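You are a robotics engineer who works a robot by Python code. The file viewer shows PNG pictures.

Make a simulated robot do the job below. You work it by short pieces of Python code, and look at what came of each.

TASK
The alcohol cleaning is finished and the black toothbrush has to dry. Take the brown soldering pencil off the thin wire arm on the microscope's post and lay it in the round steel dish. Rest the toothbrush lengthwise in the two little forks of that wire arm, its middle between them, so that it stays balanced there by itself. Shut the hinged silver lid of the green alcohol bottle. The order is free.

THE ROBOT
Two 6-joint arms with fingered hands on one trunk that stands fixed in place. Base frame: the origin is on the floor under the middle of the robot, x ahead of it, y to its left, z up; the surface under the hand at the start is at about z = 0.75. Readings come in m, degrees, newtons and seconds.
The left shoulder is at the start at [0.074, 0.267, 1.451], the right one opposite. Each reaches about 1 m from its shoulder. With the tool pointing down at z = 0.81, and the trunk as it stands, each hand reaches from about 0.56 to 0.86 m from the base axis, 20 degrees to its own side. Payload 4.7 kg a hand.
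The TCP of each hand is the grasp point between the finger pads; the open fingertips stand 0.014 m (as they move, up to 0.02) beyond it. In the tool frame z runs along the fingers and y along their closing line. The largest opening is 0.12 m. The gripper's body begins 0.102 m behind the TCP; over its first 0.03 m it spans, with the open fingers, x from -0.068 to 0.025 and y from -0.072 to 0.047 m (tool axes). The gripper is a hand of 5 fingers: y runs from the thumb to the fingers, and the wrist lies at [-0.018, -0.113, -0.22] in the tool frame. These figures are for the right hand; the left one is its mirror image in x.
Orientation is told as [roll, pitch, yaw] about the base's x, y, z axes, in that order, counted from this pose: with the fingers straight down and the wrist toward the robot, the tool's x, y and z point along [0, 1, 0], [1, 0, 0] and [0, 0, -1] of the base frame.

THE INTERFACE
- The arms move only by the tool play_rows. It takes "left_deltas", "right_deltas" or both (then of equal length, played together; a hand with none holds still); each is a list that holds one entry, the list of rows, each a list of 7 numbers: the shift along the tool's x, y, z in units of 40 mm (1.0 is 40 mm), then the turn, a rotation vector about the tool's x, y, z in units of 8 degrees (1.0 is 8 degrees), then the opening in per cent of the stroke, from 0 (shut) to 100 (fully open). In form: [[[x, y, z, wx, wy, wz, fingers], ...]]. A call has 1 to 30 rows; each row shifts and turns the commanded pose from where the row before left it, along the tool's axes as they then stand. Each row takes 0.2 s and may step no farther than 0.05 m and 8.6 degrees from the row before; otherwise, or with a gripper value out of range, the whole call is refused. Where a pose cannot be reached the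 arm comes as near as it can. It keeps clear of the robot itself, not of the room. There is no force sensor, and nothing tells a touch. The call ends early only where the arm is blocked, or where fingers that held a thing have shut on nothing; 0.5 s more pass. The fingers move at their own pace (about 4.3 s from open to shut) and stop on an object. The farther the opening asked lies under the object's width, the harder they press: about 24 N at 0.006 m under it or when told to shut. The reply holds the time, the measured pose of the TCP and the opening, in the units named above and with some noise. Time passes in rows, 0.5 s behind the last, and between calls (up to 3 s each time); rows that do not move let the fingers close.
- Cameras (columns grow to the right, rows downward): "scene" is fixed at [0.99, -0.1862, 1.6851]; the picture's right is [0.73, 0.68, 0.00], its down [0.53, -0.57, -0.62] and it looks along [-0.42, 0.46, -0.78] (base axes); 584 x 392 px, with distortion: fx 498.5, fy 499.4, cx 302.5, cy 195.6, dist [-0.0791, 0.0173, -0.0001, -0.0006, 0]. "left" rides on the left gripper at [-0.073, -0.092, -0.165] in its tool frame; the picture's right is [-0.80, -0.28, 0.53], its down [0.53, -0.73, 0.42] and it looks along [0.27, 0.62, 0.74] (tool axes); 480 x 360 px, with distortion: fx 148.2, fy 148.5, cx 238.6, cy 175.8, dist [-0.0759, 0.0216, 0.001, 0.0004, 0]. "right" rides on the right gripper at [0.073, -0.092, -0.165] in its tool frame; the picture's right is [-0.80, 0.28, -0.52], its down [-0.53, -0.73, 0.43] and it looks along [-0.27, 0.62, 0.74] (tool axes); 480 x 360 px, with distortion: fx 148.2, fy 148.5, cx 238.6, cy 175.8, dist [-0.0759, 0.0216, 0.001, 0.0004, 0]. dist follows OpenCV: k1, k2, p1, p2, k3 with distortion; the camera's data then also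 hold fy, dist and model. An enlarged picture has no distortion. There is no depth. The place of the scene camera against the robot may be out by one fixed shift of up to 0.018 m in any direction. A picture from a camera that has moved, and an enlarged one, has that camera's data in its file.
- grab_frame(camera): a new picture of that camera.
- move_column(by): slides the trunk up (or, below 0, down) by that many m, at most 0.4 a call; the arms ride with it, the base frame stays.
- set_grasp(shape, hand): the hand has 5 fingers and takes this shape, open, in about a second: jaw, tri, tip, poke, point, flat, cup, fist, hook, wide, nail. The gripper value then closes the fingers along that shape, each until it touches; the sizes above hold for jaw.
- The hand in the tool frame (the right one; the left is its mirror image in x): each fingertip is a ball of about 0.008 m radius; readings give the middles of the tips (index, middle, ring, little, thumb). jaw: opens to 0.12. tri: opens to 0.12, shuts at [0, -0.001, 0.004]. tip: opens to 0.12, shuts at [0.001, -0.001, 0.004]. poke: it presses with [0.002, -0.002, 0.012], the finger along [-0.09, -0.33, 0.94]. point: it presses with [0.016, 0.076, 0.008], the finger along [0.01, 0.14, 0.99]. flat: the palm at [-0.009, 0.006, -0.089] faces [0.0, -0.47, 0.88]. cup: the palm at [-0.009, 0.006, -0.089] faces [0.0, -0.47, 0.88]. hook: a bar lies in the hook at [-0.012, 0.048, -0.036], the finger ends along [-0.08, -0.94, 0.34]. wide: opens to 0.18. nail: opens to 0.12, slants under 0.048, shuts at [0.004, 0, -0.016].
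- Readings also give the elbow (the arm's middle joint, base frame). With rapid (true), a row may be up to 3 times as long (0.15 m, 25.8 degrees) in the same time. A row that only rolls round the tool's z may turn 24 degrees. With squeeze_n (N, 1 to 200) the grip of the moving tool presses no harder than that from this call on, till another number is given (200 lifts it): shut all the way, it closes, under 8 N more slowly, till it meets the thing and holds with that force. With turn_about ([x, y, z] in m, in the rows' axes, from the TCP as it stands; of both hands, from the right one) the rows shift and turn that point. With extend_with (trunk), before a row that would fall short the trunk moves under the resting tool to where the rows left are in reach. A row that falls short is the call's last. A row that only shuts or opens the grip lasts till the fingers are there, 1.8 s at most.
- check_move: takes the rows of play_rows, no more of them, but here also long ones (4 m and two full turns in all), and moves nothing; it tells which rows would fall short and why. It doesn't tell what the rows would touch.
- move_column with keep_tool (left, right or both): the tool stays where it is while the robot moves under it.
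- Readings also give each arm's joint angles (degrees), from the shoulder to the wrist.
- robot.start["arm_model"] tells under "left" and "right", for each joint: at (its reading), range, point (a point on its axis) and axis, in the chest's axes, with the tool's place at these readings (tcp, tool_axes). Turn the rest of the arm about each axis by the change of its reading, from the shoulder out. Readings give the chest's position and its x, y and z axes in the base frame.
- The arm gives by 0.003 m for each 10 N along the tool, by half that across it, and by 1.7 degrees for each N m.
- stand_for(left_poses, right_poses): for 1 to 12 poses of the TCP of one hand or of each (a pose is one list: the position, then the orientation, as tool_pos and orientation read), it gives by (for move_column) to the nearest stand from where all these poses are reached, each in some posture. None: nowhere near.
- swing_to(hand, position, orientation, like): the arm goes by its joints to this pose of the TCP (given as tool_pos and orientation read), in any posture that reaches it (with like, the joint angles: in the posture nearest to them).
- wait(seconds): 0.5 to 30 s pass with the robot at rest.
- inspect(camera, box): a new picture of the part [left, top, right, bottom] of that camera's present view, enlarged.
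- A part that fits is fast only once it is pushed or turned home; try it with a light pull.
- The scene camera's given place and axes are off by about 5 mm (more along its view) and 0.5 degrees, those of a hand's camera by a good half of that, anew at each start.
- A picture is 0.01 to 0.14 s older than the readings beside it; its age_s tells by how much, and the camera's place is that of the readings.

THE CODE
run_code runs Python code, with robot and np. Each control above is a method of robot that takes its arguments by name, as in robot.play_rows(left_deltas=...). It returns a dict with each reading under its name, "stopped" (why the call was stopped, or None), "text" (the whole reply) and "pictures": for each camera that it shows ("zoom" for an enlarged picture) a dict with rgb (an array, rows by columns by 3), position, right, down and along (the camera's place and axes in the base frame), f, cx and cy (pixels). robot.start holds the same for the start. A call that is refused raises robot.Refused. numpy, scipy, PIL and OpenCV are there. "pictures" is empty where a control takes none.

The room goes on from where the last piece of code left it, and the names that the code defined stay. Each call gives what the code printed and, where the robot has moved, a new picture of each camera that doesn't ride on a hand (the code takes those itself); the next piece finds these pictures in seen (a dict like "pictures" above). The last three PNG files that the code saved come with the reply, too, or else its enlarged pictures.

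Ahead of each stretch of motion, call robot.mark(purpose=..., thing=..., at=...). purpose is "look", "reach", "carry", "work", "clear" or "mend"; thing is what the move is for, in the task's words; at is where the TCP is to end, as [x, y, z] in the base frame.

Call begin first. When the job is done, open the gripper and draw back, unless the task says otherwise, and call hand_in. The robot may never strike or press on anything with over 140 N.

Request:
begin()

```text
The code runs in /workdir/runs/start0.
time_s: 0.0
left_tool_pos: [0.5451, 0.4542, 1.1187]
left_orientation: [-0.2, 0.0, 0.0]
left_gripper_width: 0.1196
left_shape: jaw
left_fingertips: [[-0.0068, 0.068, 0.0041], [0.0131, 0.0684, 0.0057], [0.0325, 0.0682, -0.0001], [0.05, 0.0673, -0.0227], [0.0003, -0.0694, 0.0029]]
left_joint angles: [9.2, 53.7, 0.0, 123.8, 44.2, -84.7, 29.2]
left_elbow: [0.1603, 0.6105, 1.2094]
right_tool_pos: [0.73, -0.0847, 1.2709]
right_orientation: [-0.1, 0.1, -0.1]
right_gripper_width: 0.1196
right_shape: jaw
right_fingertips: [[0.0075, 0.0682, 0.0037], [-0.0127, 0.0679, 0.0047], [-0.0331, 0.0694, 0.0003], [-0.051, 0.0664, -0.022], [-0.0002, -0.0689, 0.0028]]
right_joint angles: [55.9, -2.9, 0.0, 98.2, -6.1, -115.0, 14.0]
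right_elbow: [0.4379, -0.1826, 1.228]
trunk travel left (down, up): [-0.927, 0.013]
chest position: [0.0064, 0.0025, 1.4495]
chest axes: [[1.0, 0.0, -0.0041], [0.0, 1.0, -0.002], [0.0041, 0.002, 1.0]]
at 0 s; pictures: scene
```

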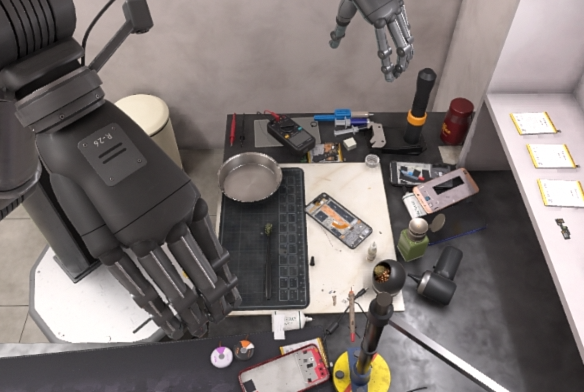

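```python
print(robot.start.keys())
for k,v in robot.start.items():
    if k not in('pictures','text'): print(k,v)
p=robot.start['pictures']['scene']
print({k:v for k,v in p.items() if k!='rgb'})
from PIL import Image
def save(pic,name,s=1):
    im=Image.fromarray(pic['rgb'] if isinstance(pic,dict) else pic)
    if s!=1: im=im.resize((int(im.width*s),int(im.height*s)),Image.LANCZOS)
    im.save(name)
r=robot.inspect(camera='scene',box=[200,130,480,392]); z0=r['pictures']['zoom']; print({k:(v if k!='rgb' else v.shape) for k,v in z0.items()})
r=robot.inspect(camera='scene',box=[310,250,430,392]); z1=r['pictures']['zoom']
r=robot.inspect(camera='scene',box=[370,195,470,285]); z2=r['pictures']['zoom']
```

```text
dict_keys(['stopped', 'text', 'time_s', 'left_tool_pos', 'left_orientation', 'left_gripper_width', 'left_shape', 'left_fingertips', 'left_joint angles', 'left_elbow', 'right_tool_pos', 'right_orientation', 'right_gripper_width', 'right_shape', 'right_fingertips', 'right_joint angles', 'right_elbow', 'trunk travel left (down, up)', 'chest position', 'chest axes', 'pictures', 'arm_model'])
stopped None
time_s 0.0
left_tool_pos [0.5451, 0.4542, 1.1187]
left_orientation [-0.2, 0.0, 0.0]
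left_gripper_width 0.1196
left_shape jaw
left_fingertips [[-0.0068, 0.068, 0.0041], [0.0131, 0.0684, 0.0057], [0.0325, 0.0682, -0.0001], [0.05, 0.0673, -0.0227], [0.0003, -0.0694, 0.0029]]
left_joint angles [9.2, 53.7, 0.0, 123.8, 44.2, -84.7, 29.2]
left_elbow [0.1603, 0.6105, 1.2094]
right_tool_pos [0.73, -0.0847, 1.2709]
right_orientation [-0.1, 0.1, -0.1]
right_gripper_width 0.1196
right_shape jaw
right_fingertips [[0.0075, 0.0682, 0.0037], [-0.0127, 0.0679, 0.0047], [-0.0331, 0.0694, 0.0003], [-0.051, 0.0664, -0.022], [-0.0002, -0.0689, 0.0028]]
right_joint angles [55.9, -2.9, 0.0, 98.2, -6.1, -115.0, 14.0]
right_elbow [0.4379, -0.1826, 1.228]
trunk travel left (down, up) [-0.927, 0.013]
chest position [0.0064, 0.0025, 1.4495]
chest axes [[1.0, 0.0, -0.0041], [0.0, 1.0, -0.002], [0.0041, 0.002, 1.0]]
arm_model {'left': {'at': [9.25, 53.71, 0.0, 123.82, 44.18, -84.72, 29.2], 'range': [[-66.0, 170.0], [-23.0, 147.0], [0.0, 0.0], [2.0, 144.0], [-164.0, 164.0], [-115.0, 115.0], [-172.0, 172.0]], 'point': [[0.0641, 0.1884, 0.001], [0.0677, 0.2639, 0.0014], [0.0845, 0.3669, -0.0728], [0.1558, 0.6057, -0.241], [0.2549, 0.5756, -0.2064], [0.4204, 0.4676, -0.1059], [0.4538, 0.4677, -0.1496]], 'axis': [[0.0012, -0.9548, -0.2974], [0.9864, -0.0478, 0.1574], [0.0, 0.0, 0.0], [0.0989, -0.5925, -0.7995], [-0.7463, 0.4872, -0.4534], [-0.3878, -0.872, -0.2987], [-0.6073, -0.0021, 0.7945]], 'slides': [False, False, False, False, False, False, False], 'tcp': [0.5353, 0.4503, -0.3255], 'tool_axes': [[0.0002, 1.0, 0.0028], [1.0, -0.0003, 0.0069], [0.0069, 0.0028, -1.0]]}, 'right': {'at': [55.87, -2.87, 0.0, 98.17, -6.09, -115.03, 13.96], 'range': [[-66.0, 170.0], [-23.0, 147.0], [0.0, 0.0], [2.0, 144.0], [-164.0, 164.0], [-115.0, 115.0], [-172.0, 172.0]], 'point': [[0.0641, -0.1941, 0.0002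], [0.0825, -0.2668, 0.0095], [0.1824, -0.2446, -0.0675], [0.4336, -0.185, -0.2216], [0.5072, -0.1558, -0.1463], [0.6051, -0.1079, 0.0468], [0.6385, -0.1078, 0.0031]], 'axis': [[-0.0012, -0.9559, 0.2936], [-0.5579, -0.243, -0.7935], [0.0, 0.0, 0.0], [0.2836, -0.9544, 0.093], [0.4414, 0.216, 0.8709], [0.1917, -0.9709, 0.1436], [0.6075, 0.0024, -0.7943]], 'slides': [False, False, False, False, False, False, False], 'tcp': [0.7201, -0.0894, -0.1727], 'tool_axes': [[-0.0001, 1.0, 0.003], [1.0, 0.0001, 0.0071], [0.0071, 0.003, -1.0]]}}
{'position': array([ 0.99  , -0.1862,  1.6851]), 'right': array([0.7338, 0.6794, 0.    ]), 'down': array([ 0.5318, -0.5744, -0.6223]), 'along': array([-0.4228,  0.4566, -0.7828]), 'f': 498.5, 'cx': 302.5, 'cy': 195.6, 'fy': 499.4, 'dist': array([-0.0791,  0.0173, -0.0001, -0.0006,  0.    ]), 'model': 'radial', 'age_s': 0.136}
{'position': array([ 0.99  , -0.1862,  1.6851]), 'right': array([0.7338, 0.6794, 0.    ]), 'down': array([ 0.5318, -0.5744, -0.6223]), 'along': array([-0.4228,  0.4566, -0.7828]), 'f': 731.4, 'cx': 234.9, 'cy': 97.1, 'age_s': 0.136, 'rgb': (391, 584, 3)}
at 0 s; pictures: 002_zoom.png, 003_zoom.png, 004_zoom.png
```

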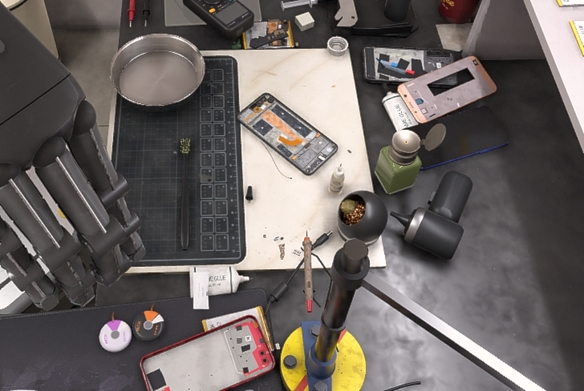

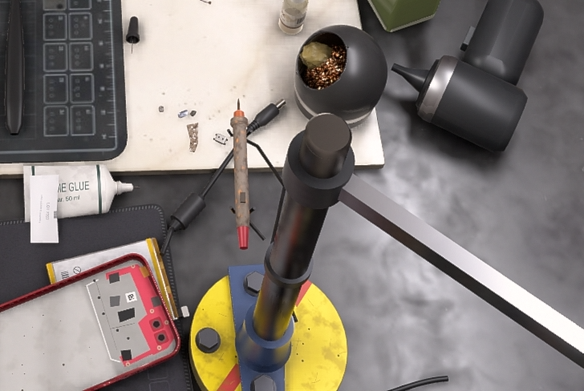

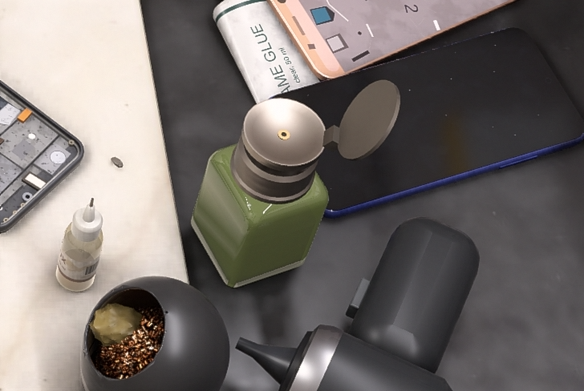

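```python
r=robot.inspect(camera='scene',box=[325,280,385,350]); z3=r['pictures']['zoom']
save(z3,'a.png',2)
L0=robot.grab_frame(camera='left')['pictures']['left']
R0=robot.grab_frame(camera='right')['pictures']['right']
save(L0,'b.png',2); save(R0,'c.png',2)
for q in (z3,L0,R0): print({k:(v if k!='rgb' else v.shape) for k,v in q.items()})
```

```text
{'position': array([ 0.99  , -0.1862,  1.6851]), 'right': array([0.7338, 0.6794, 0.    ]), 'down': array([ 0.5318, -0.5744, -0.6223]), 'along': array([-0.4228,  0.4566, -0.7828]), 'f': 2742.2, 'cx': 0.7, 'cy': -464.8, 'age_s': 0.136, 'rgb': (391, 584, 3)}
{'position': array([0.4531, 0.3811, 1.284 ]), 'right': array([-0.2801, -0.8041, -0.5244]), 'down': array([-0.7339,  0.5315, -0.4229]), 'along': array([ 0.6187,  0.2665, -0.739 ]), 'f': 148.2, 'cx': 238.6, 'cy': 175.8, 'fy': 148.5, 'dist': array([-0.0759,  0.0216,  0.001 ,  0.0004,  0.    ]), 'model': 'radial', 'age_s': 0.123, 'rgb': (360, 480, 3)}
{'position': array([ 0.6395, -0.0105,  1.4363]), 'right': array([ 0.28  , -0.8034,  0.5257]), 'down': array([-0.7315, -0.5331, -0.4251]), 'along': array([ 0.6216, -0.2655, -0.737 ]), 'f': 148.2, 'cx': 238.6, 'cy': 175.8, 'fy': 148.5, 'dist': array([-0.0759,  0.0216,  0.001 ,  0.0004,  0.    ]), 'model': 'radial', 'age_s': 0.129, 'rgb': (360, 480, 3)}
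at 0 s; pictures: a.png, b.png, c.png
```

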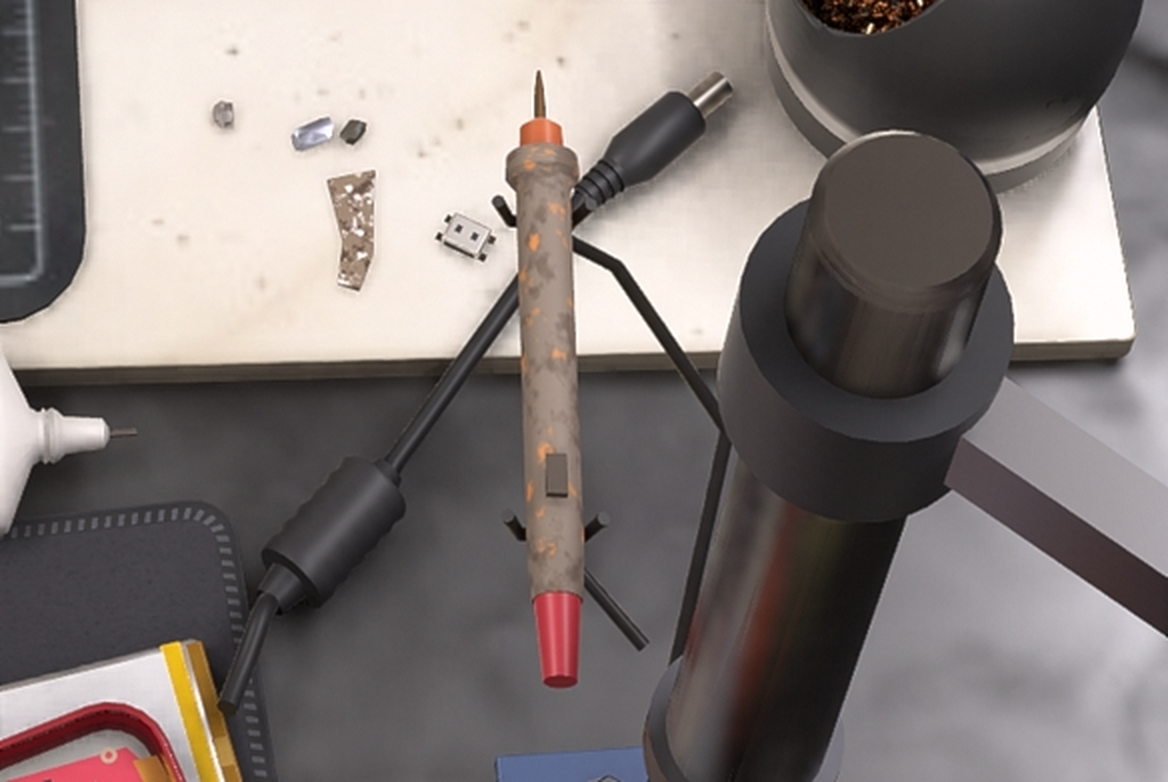

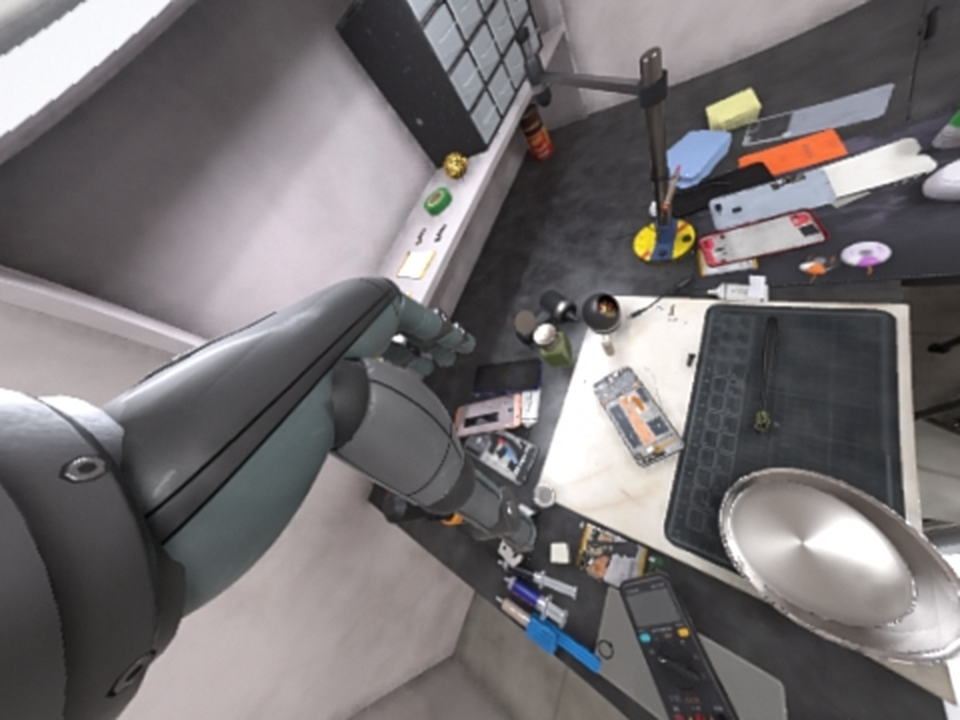

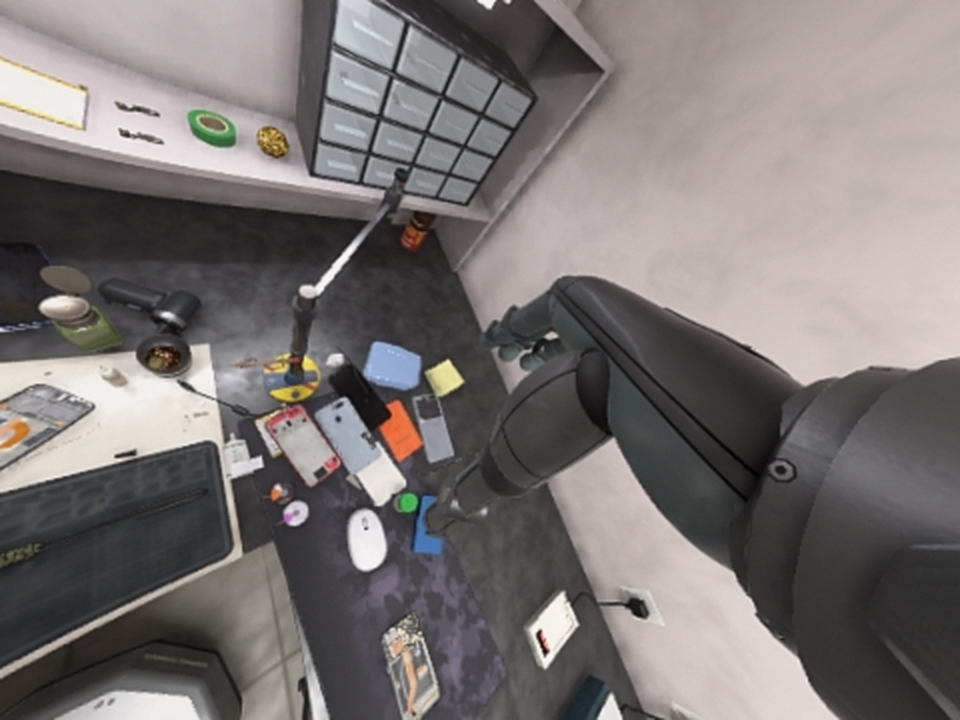

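```python
import cv2
def ray(p,u,v):
    if 'dist' in p and p.get('dist') is not None:
        K=np.array([[p['f'],0,p['cx']],[0,p['fy'],p['cy']],[0,0,1]])
        x,y=cv2.undistortPointsIter(np.array([[[u,v]]],float),K,np.array(p['dist']),None,None,(3,100,1e-9))[0,0]
    else:
        x,y=(u-p['cx'])/p['f'],(v-p['cy'])/p.get('fy',p['f'])
    d=np.array(p['along'])+x*np.array(p['right'])+y*np.array(p['down'])
    return np.array(p['position'],float),d/np.linalg.norm(d)
def proj(p,X):
    d=np.array(X,float)-p['position']
    x,y,z=d@p['right'],d@p['down'],d@p['along']
    x/=z;y/=z
    if 'dist' in p and p.get('dist') is not None:
        k1,k2,p1,p2,k3=p['dist'];r2=x*x+y*y
        s=1+k1*r2+k2*r2*r2+k3*r2**3
        x,y=x*s+2*p1*x*y+p2*(r2+2*x*x),y*s+p1*(r2+2*y*y)+2*p2*x*y
    return np.array([p['cx']+p['f']*x,p['cy']+p.get('fy',p['f'])*y])
def atz(p,u,v,z):
    o,d=ray(p,u,v); return o+d*(z-o[2])/d[2]
def tri(*obs):
    A=np.zeros((3,3));b=np.zeros(3);rs=[]
    for p,u,v in obs:
        o,d=ray(p,u,v);M=np.eye(3)-np.outer(d,d);A+=M;b+=M@o;rs.append((o,M))
    X=np.linalg.solve(A,b)
    return X,[round(float(np.linalg.norm(M@(X-o))),4) for o,M in rs]
np.set_printoptions(precision=4,suppress=True)
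def zoom(cam,box,name=None,s=2):
    z=robot.inspect(camera=cam,box=[int(b) for b in box])['pictures']['zoom']
    if name: save(z,name,s)
    return z
Lz1=zoom('left',[295,70,375,130],'a.png')
Rz1=zoom('right',[95,152,175,212],'b.png')
Sz1=zoom('scene',[220,205,330,305],'c.png')
for q in (Lz1,Rz1,Sz1): print({k:(v if k!='rgb' else v.shape) for k,v in q.items()})
```

```text
{'position': array([0.4531, 0.3811, 1.284 ]), 'right': array([-0.2801, -0.8041, -0.5244]), 'down': array([-0.7339,  0.5315, -0.4229]), 'along': array([ 0.6187,  0.2665, -0.739 ]), 'f': 794.3, 'cx': -305.3, 'cy': 607.7, 'age_s': 0.123, 'rgb': (358, 480, 3)}
{'position': array([ 0.6395, -0.0105,  1.4363]), 'right': array([ 0.28  , -0.8034,  0.5257]), 'down': array([-0.7315, -0.5331, -0.4251]), 'along': array([ 0.6216, -0.2655, -0.737 ]), 'f': 807.6, 'cx': 831.5, 'cy': 144.2, 'age_s': 0.129, 'rgb': (358, 480, 3)}
{'position': array([ 0.99  , -0.1862,  1.6851]), 'right': array([0.7338, 0.6794, 0.    ]), 'down': array([ 0.5318, -0.5744, -0.6223]), 'along': array([-0.4228,  0.4566, -0.7828]), 'f': 1942.0, 'cx': 399.7, 'cy': -36.7, 'age_s': 0.136, 'rgb': (391, 584, 3)}
at 0 s; pictures: a.png, b.png, c.png
```

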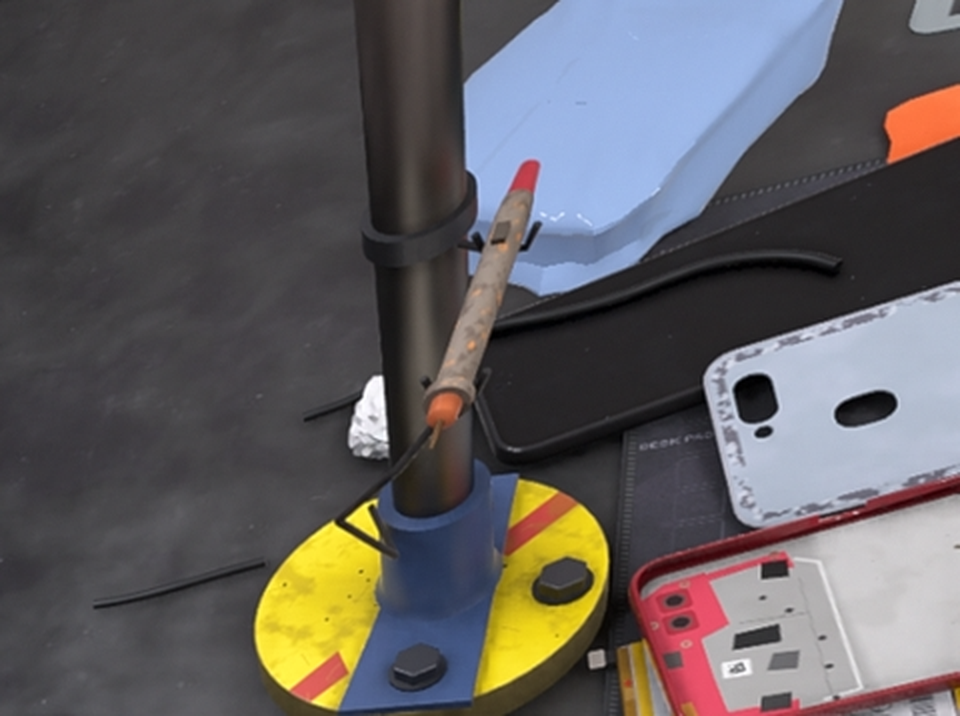

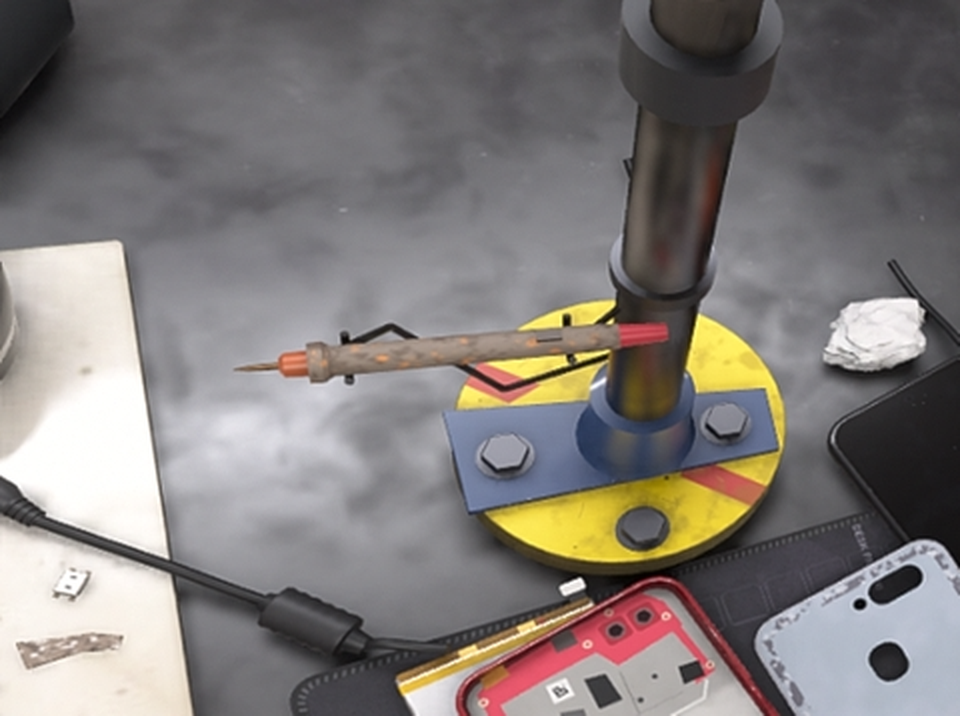

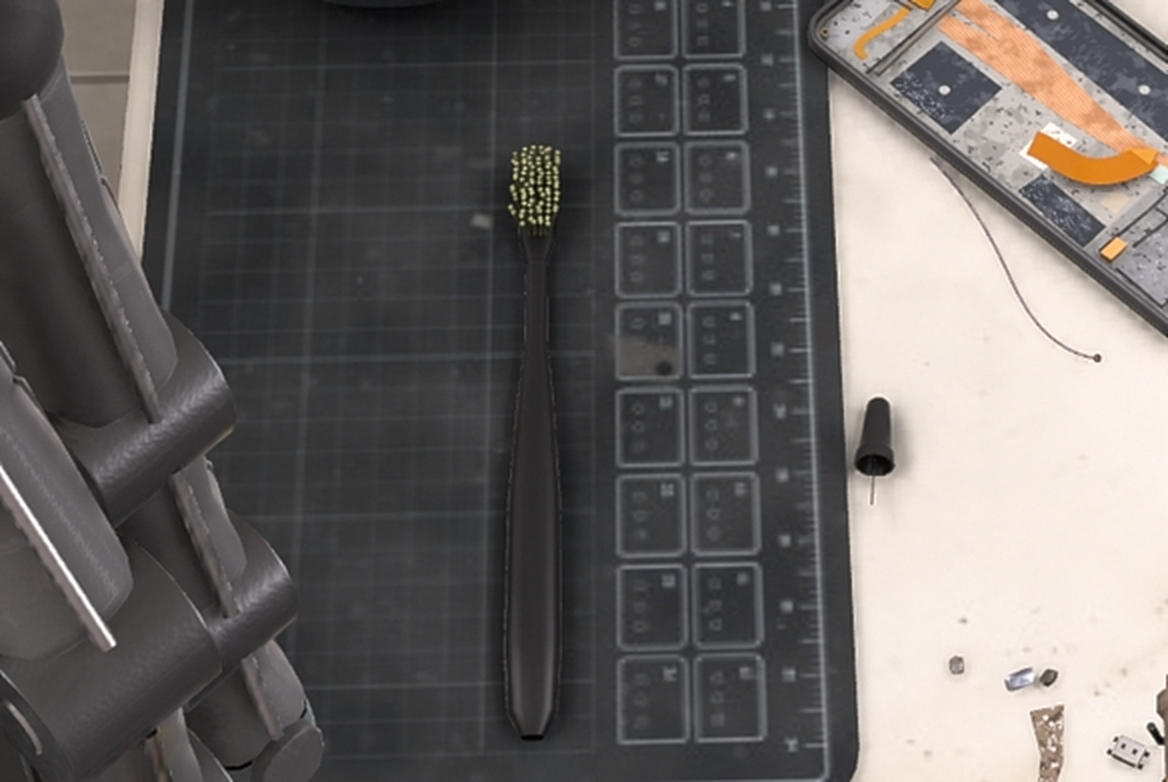

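```python
def H(p,U,V,s=2): return (p,(U+0.5)/s-0.5,(V+0.5)/s-0.5)
pts={
'tip':[H(z3,539,71),H(Lz1,434,447),H(Rz1,234,370)],
'end':[H(z3,561,680),H(Lz1,531,164),H(Rz1,668,332)],
'f1n':[H(z3,498,200),H(Lz1,486,371),H(Rz1,350,380)],
'f1f':[H(Lz1,425,378),H(Rz1,345,335)],
'f2n':[H(z3,509,517),H(Lz1,538,225),H(Rz1,571,361)],
'f2f':[H(z3,603,519),H(Lz1,476,235),H(Rz1,567,317)],
'bolt_n':[(z1,207,339),H(Lz1,562,576),H(Rz1,643,525)],
'bolt_l':[(z1,254,281),H(Lz1,416,662),H(Rz1,505,451)],
'usb':[H(z3,466,237),H(Rz1,71,582)],
}
for k,o in pts.items():
    print(k,tri(*o), 'hands only',tri(*o[-2:]) if len(o)==3 else '')
Lz2=zoom('left',[240,140,320,200],'a.png')
Rz2=zoom('right',[0,120,80,180],'b.png')
Sz2=zoom('scene',[385,205,465,270],'c.png')
```

```text
tip (array([0.7774, 0.167 , 0.9249]), [0.003, 0.0018, 0.0038]) hands only (array([0.7813, 0.166 , 0.9195]), [0.0006, 0.0006])
end (array([0.8416, 0.0942, 0.9256]), [0.0026, 0.0021, 0.0032]) hands only (array([0.8459, 0.093 , 0.9208]), [0.0001, 0.0001])
f1n (array([0.7876, 0.1454, 0.9264]), [0.0032, 0.0022, 0.004]) hands only (array([0.792 , 0.1444, 0.9207]), [0.0005, 0.0005])
f1f (array([0.8021, 0.1534, 0.9208]), [0.0003, 0.0003]) hands only 
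f2n (array([0.8204, 0.108 , 0.9261]), [0.0025, 0.0019, 0.0031]) hands only (array([0.8243, 0.107 , 0.9216]), [0.0003, 0.0003])
f2f (array([0.8309, 0.117 , 0.9262]), [0.0027, 0.002, 0.0033]) hands only (array([0.8352, 0.1159, 0.9212]), [0.0002, 0.0002])
bolt_n (array([0.8343, 0.0871, 0.7702]), [0.0042, 0.0028, 0.004]) hands only (array([0.8396, 0.0867, 0.7633]), [0.0009, 0.0009])
bolt_l (array([0.8336, 0.138 , 0.7749]), [0.0044, 0.003, 0.0046]) hands only (array([0.8397, 0.1378, 0.7669]), [0.0009, 0.0009])
usb (array([0.7446, 0.2019, 0.7784]), [0.0002, 0.0002]) hands only
at 0 s; pictures: a.png, b.png, c.png
```

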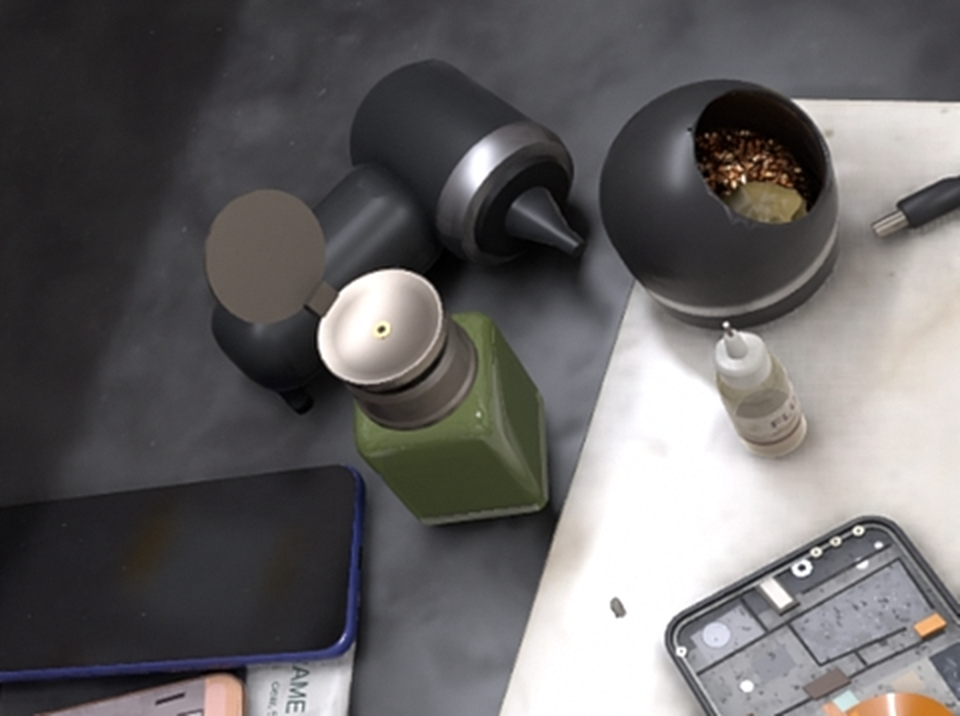

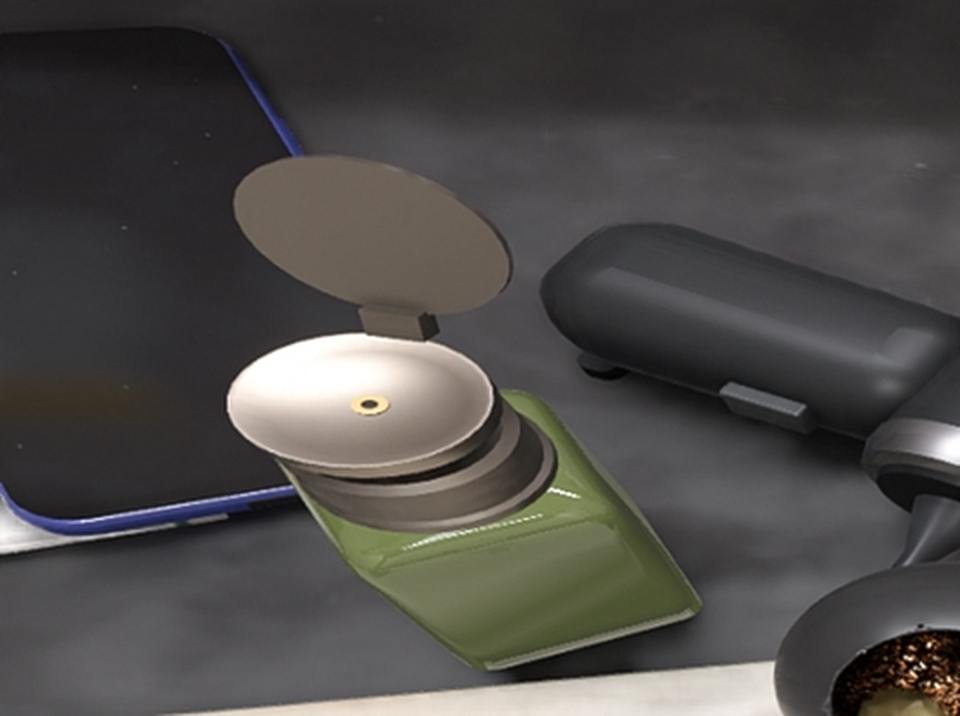

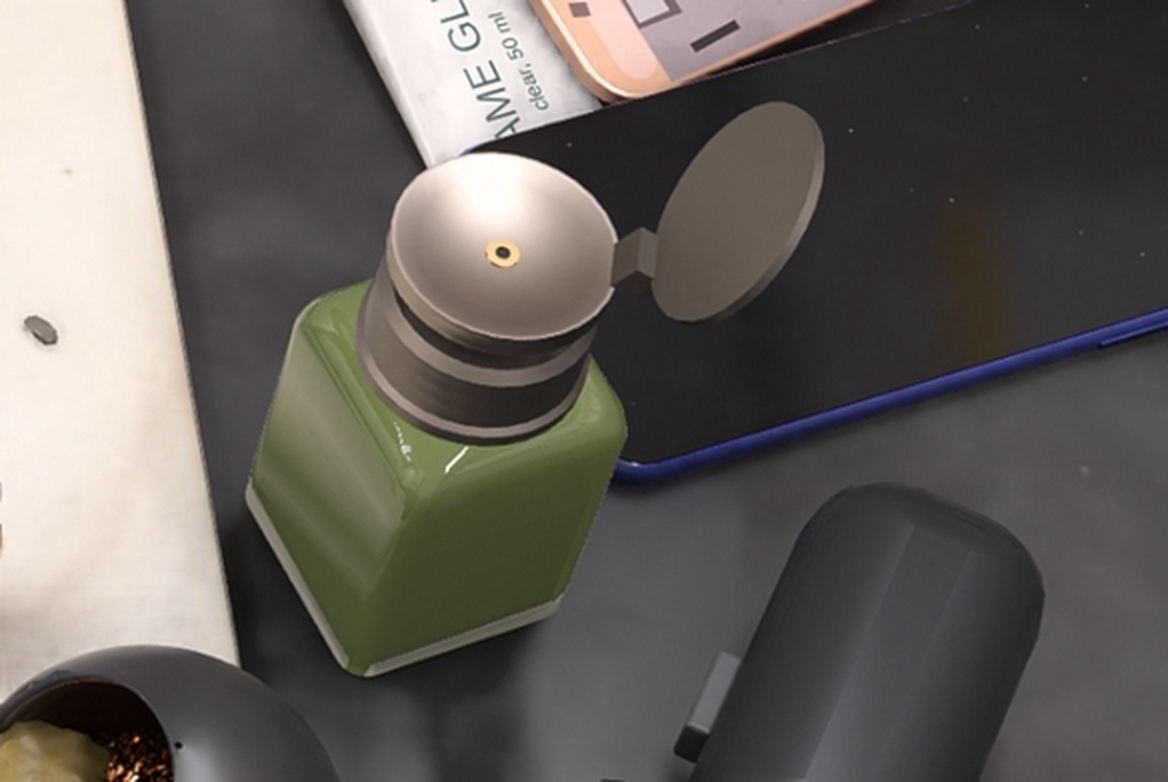

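```python
Lz3=zoom('left',[335,150,435,225],'a.png')
Rz3=zoom('right',[0,215,115,300],'b.png')
Sz3=zoom('scene',[205,140,305,215],'c.png')
```

```text
at 0 s; pictures: a.png, b.png, c.png
```

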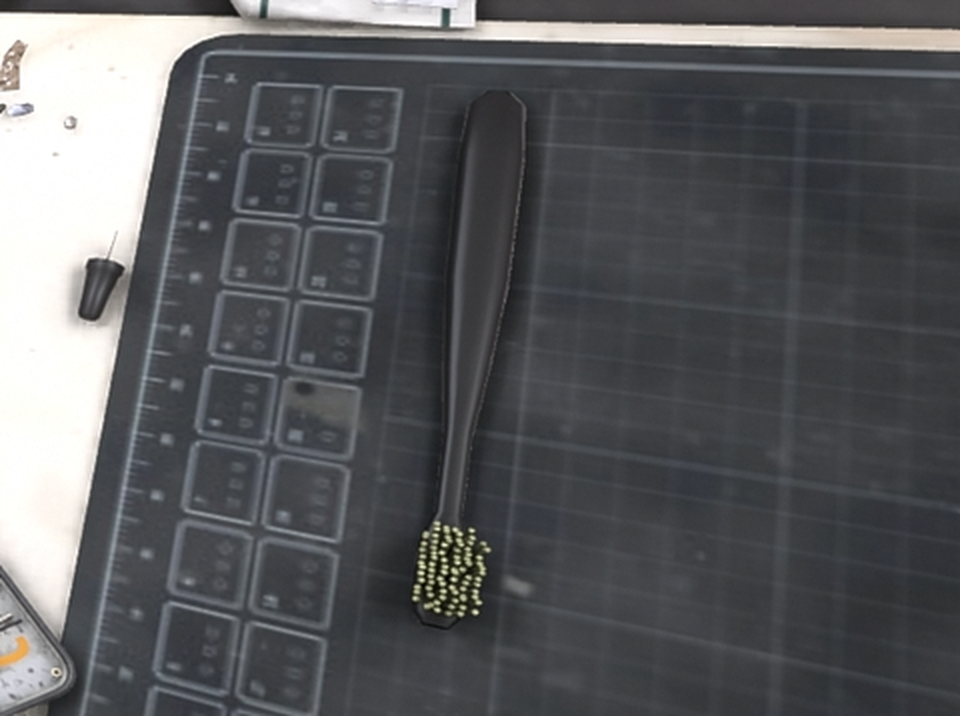

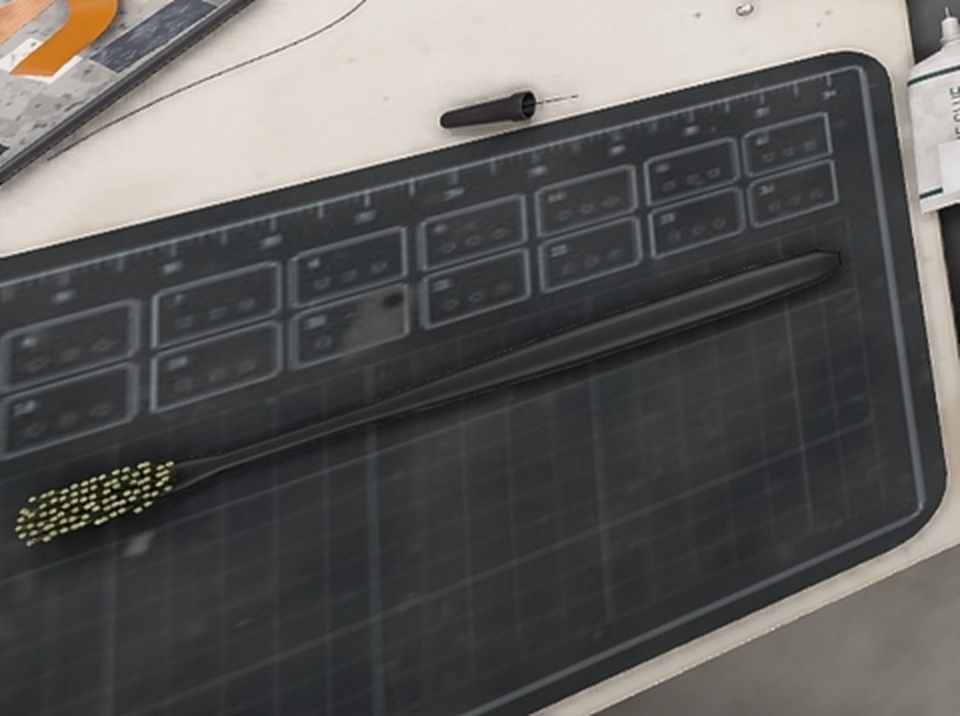

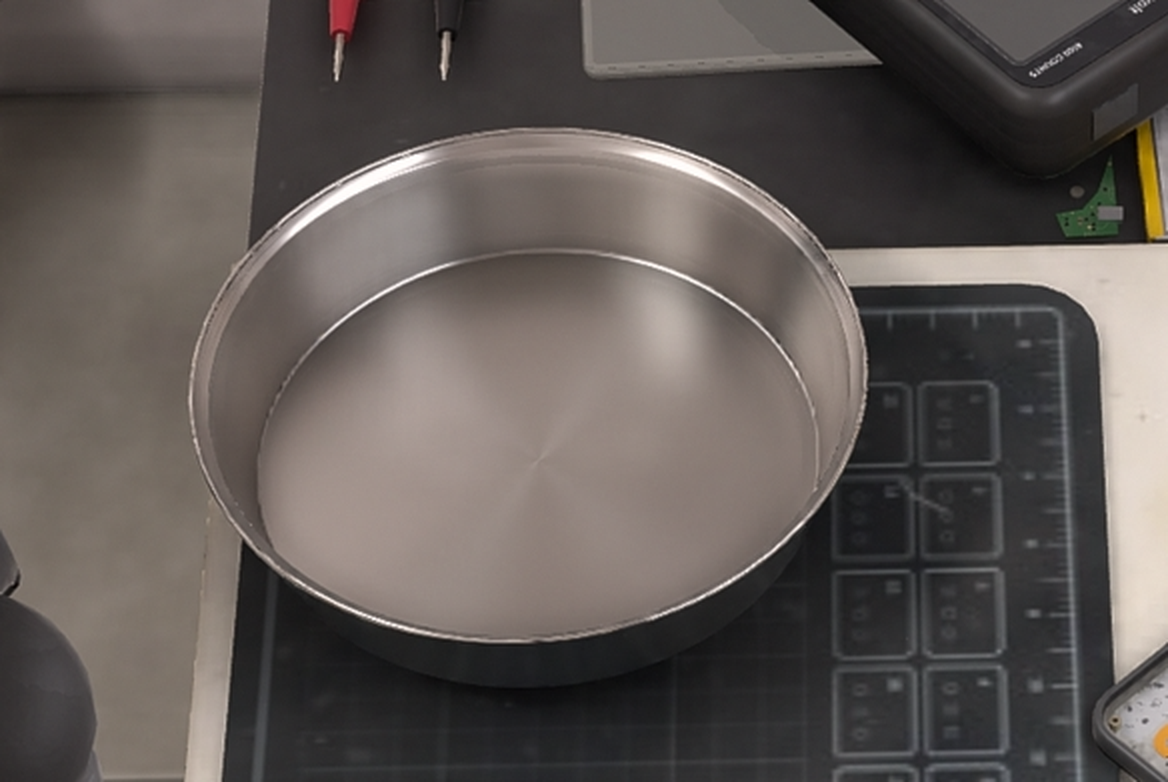

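```python
Lz4=zoom('left',[350,225,480,340],'a.png')
Lz5=zoom('left',[250,10,370,100],'b.png')
Rz5=zoom('right',[110,75,230,165],'c.png')
```

```text
at 0 s; pictures: a.png, b.png, c.png
```

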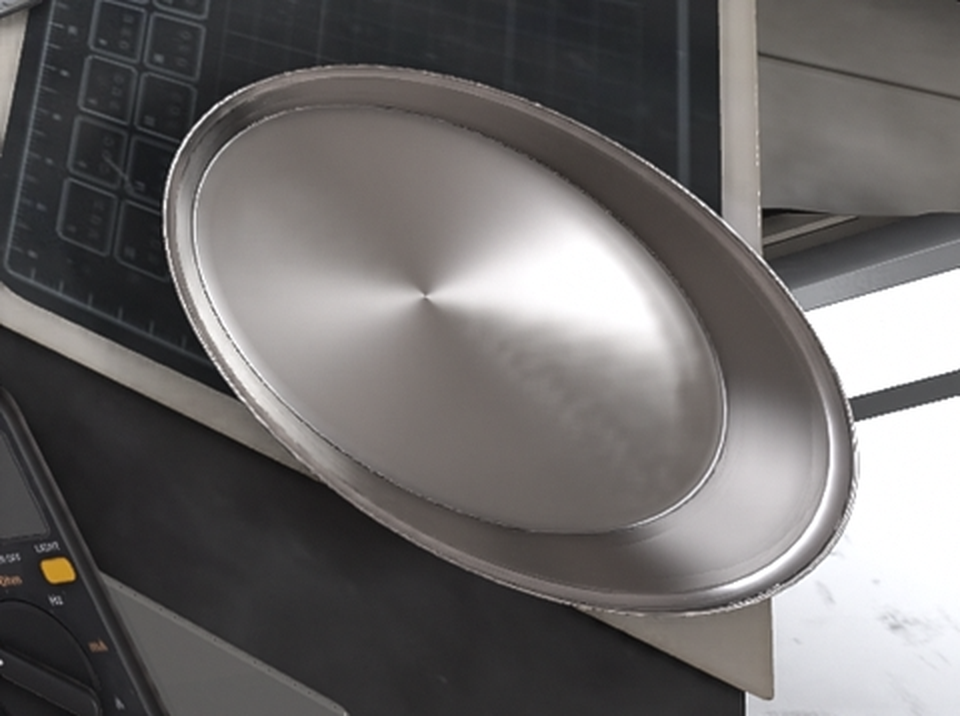

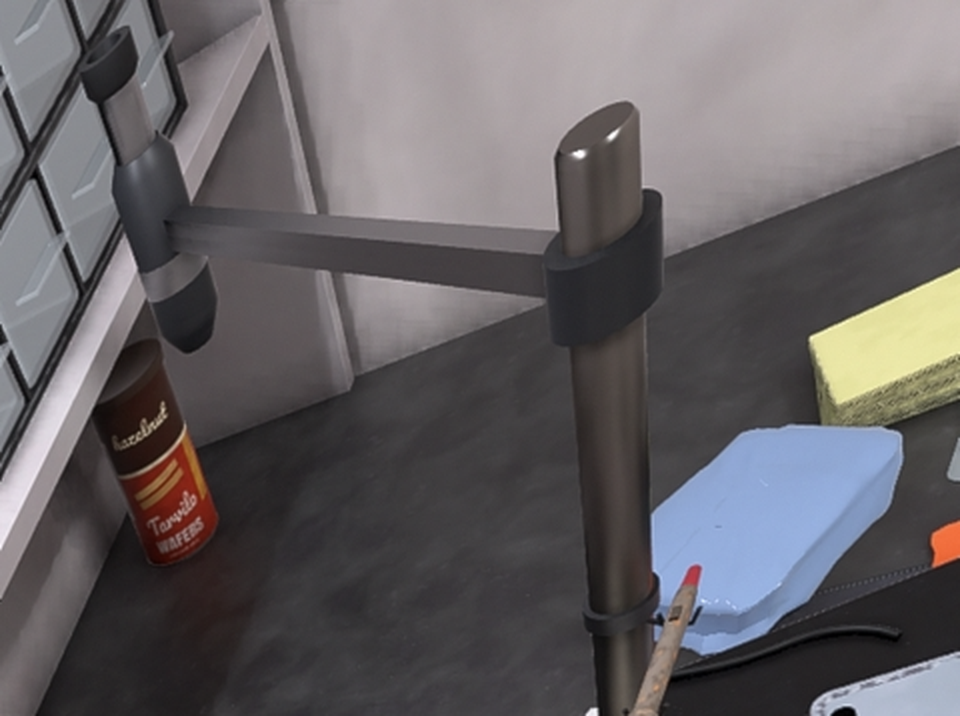

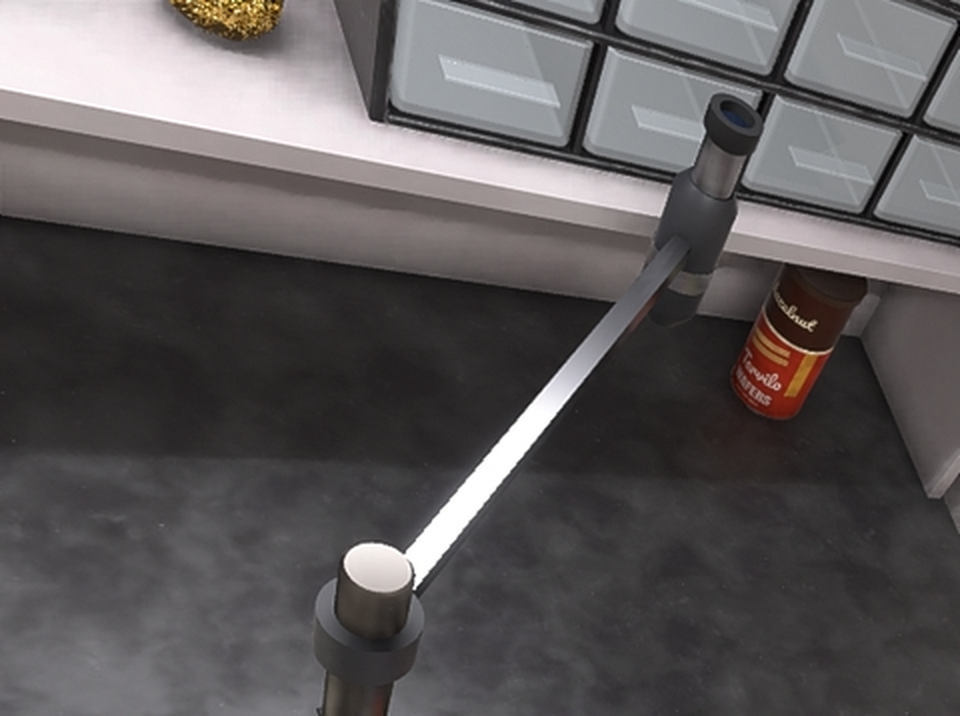

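```python
from scipy.spatial.transform import Rotation as Rot
from scipy.optimize import least_squares
for q in (z0,z1,z2,z3,Sz1,Sz2,Sz3): q['cam']='scene'
for q in (L0,Lz1,Lz2,Lz3,Lz4,Lz5): q['cam']='left'
for q in (R0,Rz1,Rz2,Rz3,Rz5): q['cam']='right'
pts.update({
'nozzle':[H(Sz2,502,253),H(Lz2,381,329),H(Rz2,370,404)],
'dot':[H(Sz1,664,368),H(Lz3,303,388),H(Rz3,393,300)],
'needle':[H(Sz1,871,503),H(Lz3,117,232),H(Rz3,578,96)],
'screw':[H(Sz1,956,664),H(Lz3,70,122),H(Rz3,743,9)],
'c1':[H(Sz1,618,742),H(Lz3,402,89),H(Rz3,836,203)],
'c2':[H(Sz1,764,738),H(Lz3,254,84),H(Rz3,829,113)],
'spot':[H(Sz1,481,221),H(Lz3,517,585),H(Rz3,138,545)],
'posttop':[H(z3,903,210),H(Lz5,597,127),H(Rz5,378,567)],
'dishc':[H(Sz3,538,462),H(Lz4,426,297)],
'pebble':[H(Sz2,40,329),H(Lz2,617,606)],
'tb_end':[H(Sz1,532,736),H(Lz3,497,92),H(Rz3,839,261)],
})
CAL={c:np.zeros(6) for c in('scene','left','right')}
def cor(p,cal=None):
    cal=CAL if cal is None else cal
    c=cal[p['cam']]
    B=np.array([p['right'],p['down'],p['along']]).T
    q=dict(p); q['position']=p['position']+B@c[:3]
    B2=B@Rot.from_rotvec(c[3:]).as_matrix()
    q['right'],q['down'],q['along']=B2.T
    return q
def bundle(pts):
    names=list(pts)
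    X0=np.array([tri(*pts[n])[0] for n in names])
    sig={'scene':np.r_[[0.009]*3,[np.radians(0.4)]*3],'left':np.r_[[0.0025]*3,[np.radians(0.27)]*3],'right':np.r_[[0.0025]*3,[np.radians(0.27)]*3]}
    def f(x):
        cal={c:x[6*i:6*i+6] for i,c in enumerate(('scene','left','right'))}
        X=x[18:].reshape(-1,3); r=[cal[c]/sig[c] for c in cal]
        for n,Xi in zip(names,X):
            for p,u,v in pts[n]:
                r.append((proj(cor(p,cal),Xi)-[u,v])/0.7)
        return np.concatenate(r)
    s=least_squares(f,np.r_[np.zeros(18),X0.ravel()],x_scale=0.001)
    cal={c:s.x[6*i:6*i+6] for i,c in enumerate(('scene','left','right'))}
    C=np.linalg.inv(s.jac.T@s.jac)
    return cal,dict(zip(names,s.x[18:].reshape(-1,3))),s,dict(zip(names,np.sqrt(np.diag(C))[18:].reshape(-1,3)))
CAL,P,s,SD=bundle(pts)
for c in CAL: print(c,CAL[c][:3],np.degrees(CAL[c][3:]))
for n in P: print(n,P[n],SD[n])
print(np.abs(s.fun[18:]).max(),s.fun[18:].std())
```

```text
scene [-0.0029  0.0044  0.0024] [-0.127   0.194  -0.7492]
left [ 0.0008 -0.0003  0.003 ] [-0.0232  0.1284  0.1081]
right [ 0.0008 -0.     -0.0033] [-0.1552 -0.206  -0.0993]
tip [0.778  0.1677 0.9206] [0.0027 0.0023 0.004 ]
end [0.8429 0.0947 0.9209] [0.003  0.0024 0.0041]
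f1n [0.7882 0.1461 0.922 ] [0.0027 0.0023 0.004 ]
f1f [0.7985 0.155  0.9216] [0.0028 0.0023 0.004 ]
f2n [0.8216 0.1085 0.9213] [0.0029 0.0023 0.004 ]
f2f [0.832  0.1176 0.9215] [0.003  0.0023 0.004 ]
bolt_n [0.8358 0.0877 0.7641] [0.0032 0.0027 0.0053]
bolt_l [0.8349 0.1389 0.7692] [0.0032 0.0026 0.0052]
usb [0.7437 0.2114 0.7526] [0.0029 0.0026 0.0053]
nozzle [0.7686 0.4073 0.8414] [0.0028 0.003  0.0045]
dot [0.5744 0.2105 0.7545] [0.0025 0.0025 0.0052]
needle [0.6469 0.2168 0.7587] [0.0026 0.0025 0.0051]
screw [0.6942 0.1989 0.7538] [0.0027 0.0025 0.0052]
c1 [0.6454 0.121  0.7543] [0.0026 0.0025 0.0052]
c2 [0.6725 0.1479 0.7537] [0.0026 0.0025 0.0052]
spot [0.5019 0.2096 0.7548] [0.0026 0.0025 0.0051]
posttop [0.8657 0.1101 1.0775] [0.0029 0.0022 0.0031]
dishc [0.387  0.2836 0.766 ] [0.0029 0.0026 0.0052]
pebble [0.6927 0.3949 0.7542] [0.0027 0.003  0.0052]
tb_end [0.6288 0.1059 0.7567] [0.0026 0.0025 0.0052]
2.110684509358245 0.598472822350594
at 0 s; pictures: none, as the robot has not moved
```

```python
def circ_pts(c,nrm,r,N=720):
    nrm=nrm/np.linalg.norm(nrm); a=np.cross(nrm,[0.3,0.9,0.1]);a/=np.linalg.norm(a);b=np.cross(nrm,a)
    t=np.linspace(0,2*np.pi,N,endpoint=False)
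    return c+r*(np.outer(np.cos(t),a)+np.outer(np.sin(t),b))
def fitcirc(obs,c0,n0,r0,level=False):
    def f(x):
        c=x[:3];r=x[3]
        n=np.array([0,0,1.]) if level else np.array([np.sin(x[4])*np.cos(x[5]),np.sin(x[4])*np.sin(x[5]),np.cos(x[4])])
        res=[]
        for p,u,v in obs:
            o,d=ray(cor(p),u,v); t=((c-o)@n)/(d@n); X=o+t*d
            rad=(X-c); L=np.linalg.norm(rad); e=rad/L
            tan=np.cross(n,e); m=np.cross(tan,d); m/=np.linalg.norm(m)
            res.append((L-r)*abs(e@m))
        return np.array(res)
    x0=np.r_[c0,r0] if level else np.r_[c0,r0,np.arccos(n0[2]),np.arctan2(n0[1],n0[0])]
    s=least_squares(f,x0,x_scale=0.01)
    return s.x,s.fun.std()
rim=[H(Sz2,*a) for a in [(490,152),(391,230),(420,300),(520,339),(590,318),(600,205),(430,168)]]+[H(Lz2,*a) for a in [(390,268),(318,340),(370,385),(443,310),(425,360),(425,279)]]+[H(Rz2,*a) for a in [(227,402),(350,333),(494,398),(370,467),(280,452),(280,348)]]
print('rim',fitcirc(rim,P['nozzle'],None,0.02,True))
lid=[H(Sz2,*a) for a in [(775,102),(815,150),(790,235),(740,295),(690,320),(653,275),(670,195),(720,130)]]+[H(Lz2,*a) for a in [(268,191),(207,260),(262,322),(325,250),(225,208),(310,210),(222,303)]]+[H(Rz2,*a) for a in [(234,205),(310,157),(420,180),(508,262),(450,313),(300,281),(480,220)]]
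n0=np.array([-0.6,-0.6,0.5]);n0/=np.linalg.norm(n0)
x,sd=fitcirc(lid,P['nozzle']+[0.025,0.025,0.025],n0,0.02);print('lid',x[:4],np.degrees(x[4:]),sd)
drim=[H(Sz3,*a) for a in [(540,127),(189,400),(520,643),(868,370),(300,205),(780,215),(270,565),(780,550)]]+[H(Lz4,*a) for a in [(350,65),(163,210),(690,615),(859,470),(600,135),(770,270),(300,460),(450,562)]]
print('dish rim',fitcirc(drim,P['dishc']+[0,0,0.03],None,0.07,True))
dfl=[H(Sz3,*a) for a in [(550,250),(259,470),(819,460),(350,315),(740,305),(290,375)]]+[H(Lz4,*a) for a in [(340,104),(193,220),(590,533),(726,400),(600,205),(400,488),(260,380)]]
print('dish floor',fitcirc(dfl,P['dishc'],None,0.06,True))
def tric(*obs): return tri(*[(cor(p),u,v) for p,u,v in obs])
print('hinge',tric(H(Sz2,628,258),H(Lz2,322,299),H(Rz2,392,324)))
print('bristle tuft',tric(H(Sz1,510,209),H(Lz3,488,549)))
print('bristle c',tric(H(Sz1,535,188),H(Lz3,450,570),H(Rz3,95,502)))
print('bottle base',tric(H(Sz2,247,495),H(Lz2,547,505),H(Rz2,483,668)), tric(H(Sz2,357,676),H(Rz2,702,612)))
# rectified toothbrush
def rect(p,c,d,z,L=0.22,W=0.05,res=0.0002):
    q=cor(p); n=np.array([-d[1],d[0]])
    a=np.arange(-L/2,L/2,res); b=np.arange(W/2,-W/2,-res)
    A,B=np.meshgrid(a,b); X=np.stack([c[0]+A*d[0]+B*n[0],c[1]+A*d[1]+B*n[1],np.full_like(A,z)],-1)-q['position']
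    zz=X@q['along'];u=q['cx']+q['f']*(X@q['right'])/zz;v=q['cy']+q['f']*(X@q['down'])/zz
    return cv2.remap(p['rgb'],u.astype('f4'),v.astype('f4'),cv2.INTER_CUBIC)
he=atz(*[cor(Lz3)]+list(H(Lz3,437,628)[1:]),0.757); print('head end',he)
e=P['tb_end']; d=(e-he)[:2]; print(np.linalg.norm(d)); d/=np.linalg.norm(d); c=(e+he)/2; print(c,d,np.degrees(np.arctan2(d[1],d[0])))
im=np.vstack([rect(q,c,d,0.758) for q in (Sz1,Lz3,Rz3)])
im=(255*(im/255.)**0.55).astype('u1')
for k in range(0,1100,50): im[:8,k]=255
im[[125,375,625],::6]=[255,0,0]
save(im,'a.png')
```

```text
rim (array([0.7685, 0.4073, 0.8435, 0.0196]), np.float64(0.00029682928920137))
lid [0.7978 0.4242 0.8652 0.0203] [  61.6748 -149.7336] 0.00024818592569034376
dish rim (array([0.3871, 0.2835, 0.7958, 0.0755]), np.float64(0.0005244586082185232))
dish floor (array([0.3873, 0.284 , 0.7673, 0.0639]), np.float64(0.00022040321168626385))
hinge (array([0.7862, 0.4176, 0.8468]), [0.0, 0.0001, 0.0002])
bristle tuft (array([0.5117, 0.2122, 0.7677]), [0.0001, 0.0001])
bristle c (array([0.5108, 0.223 , 0.7665]), [0.0004, 0.0002, 0.0004])
bottle base (array([0.7403, 0.3973, 0.7456]), [0.0004, 0.0007, 0.0005]) (array([0.7781, 0.3804, 0.7433]), [0.0006, 0.0006])
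head end [0.4998 0.2336 0.757 ]
0.1814845875953972
[0.5643 0.1697 0.7568] [ 0.7107 -0.7035] -44.705998556766424
at 0 s; pictures: a.png
```

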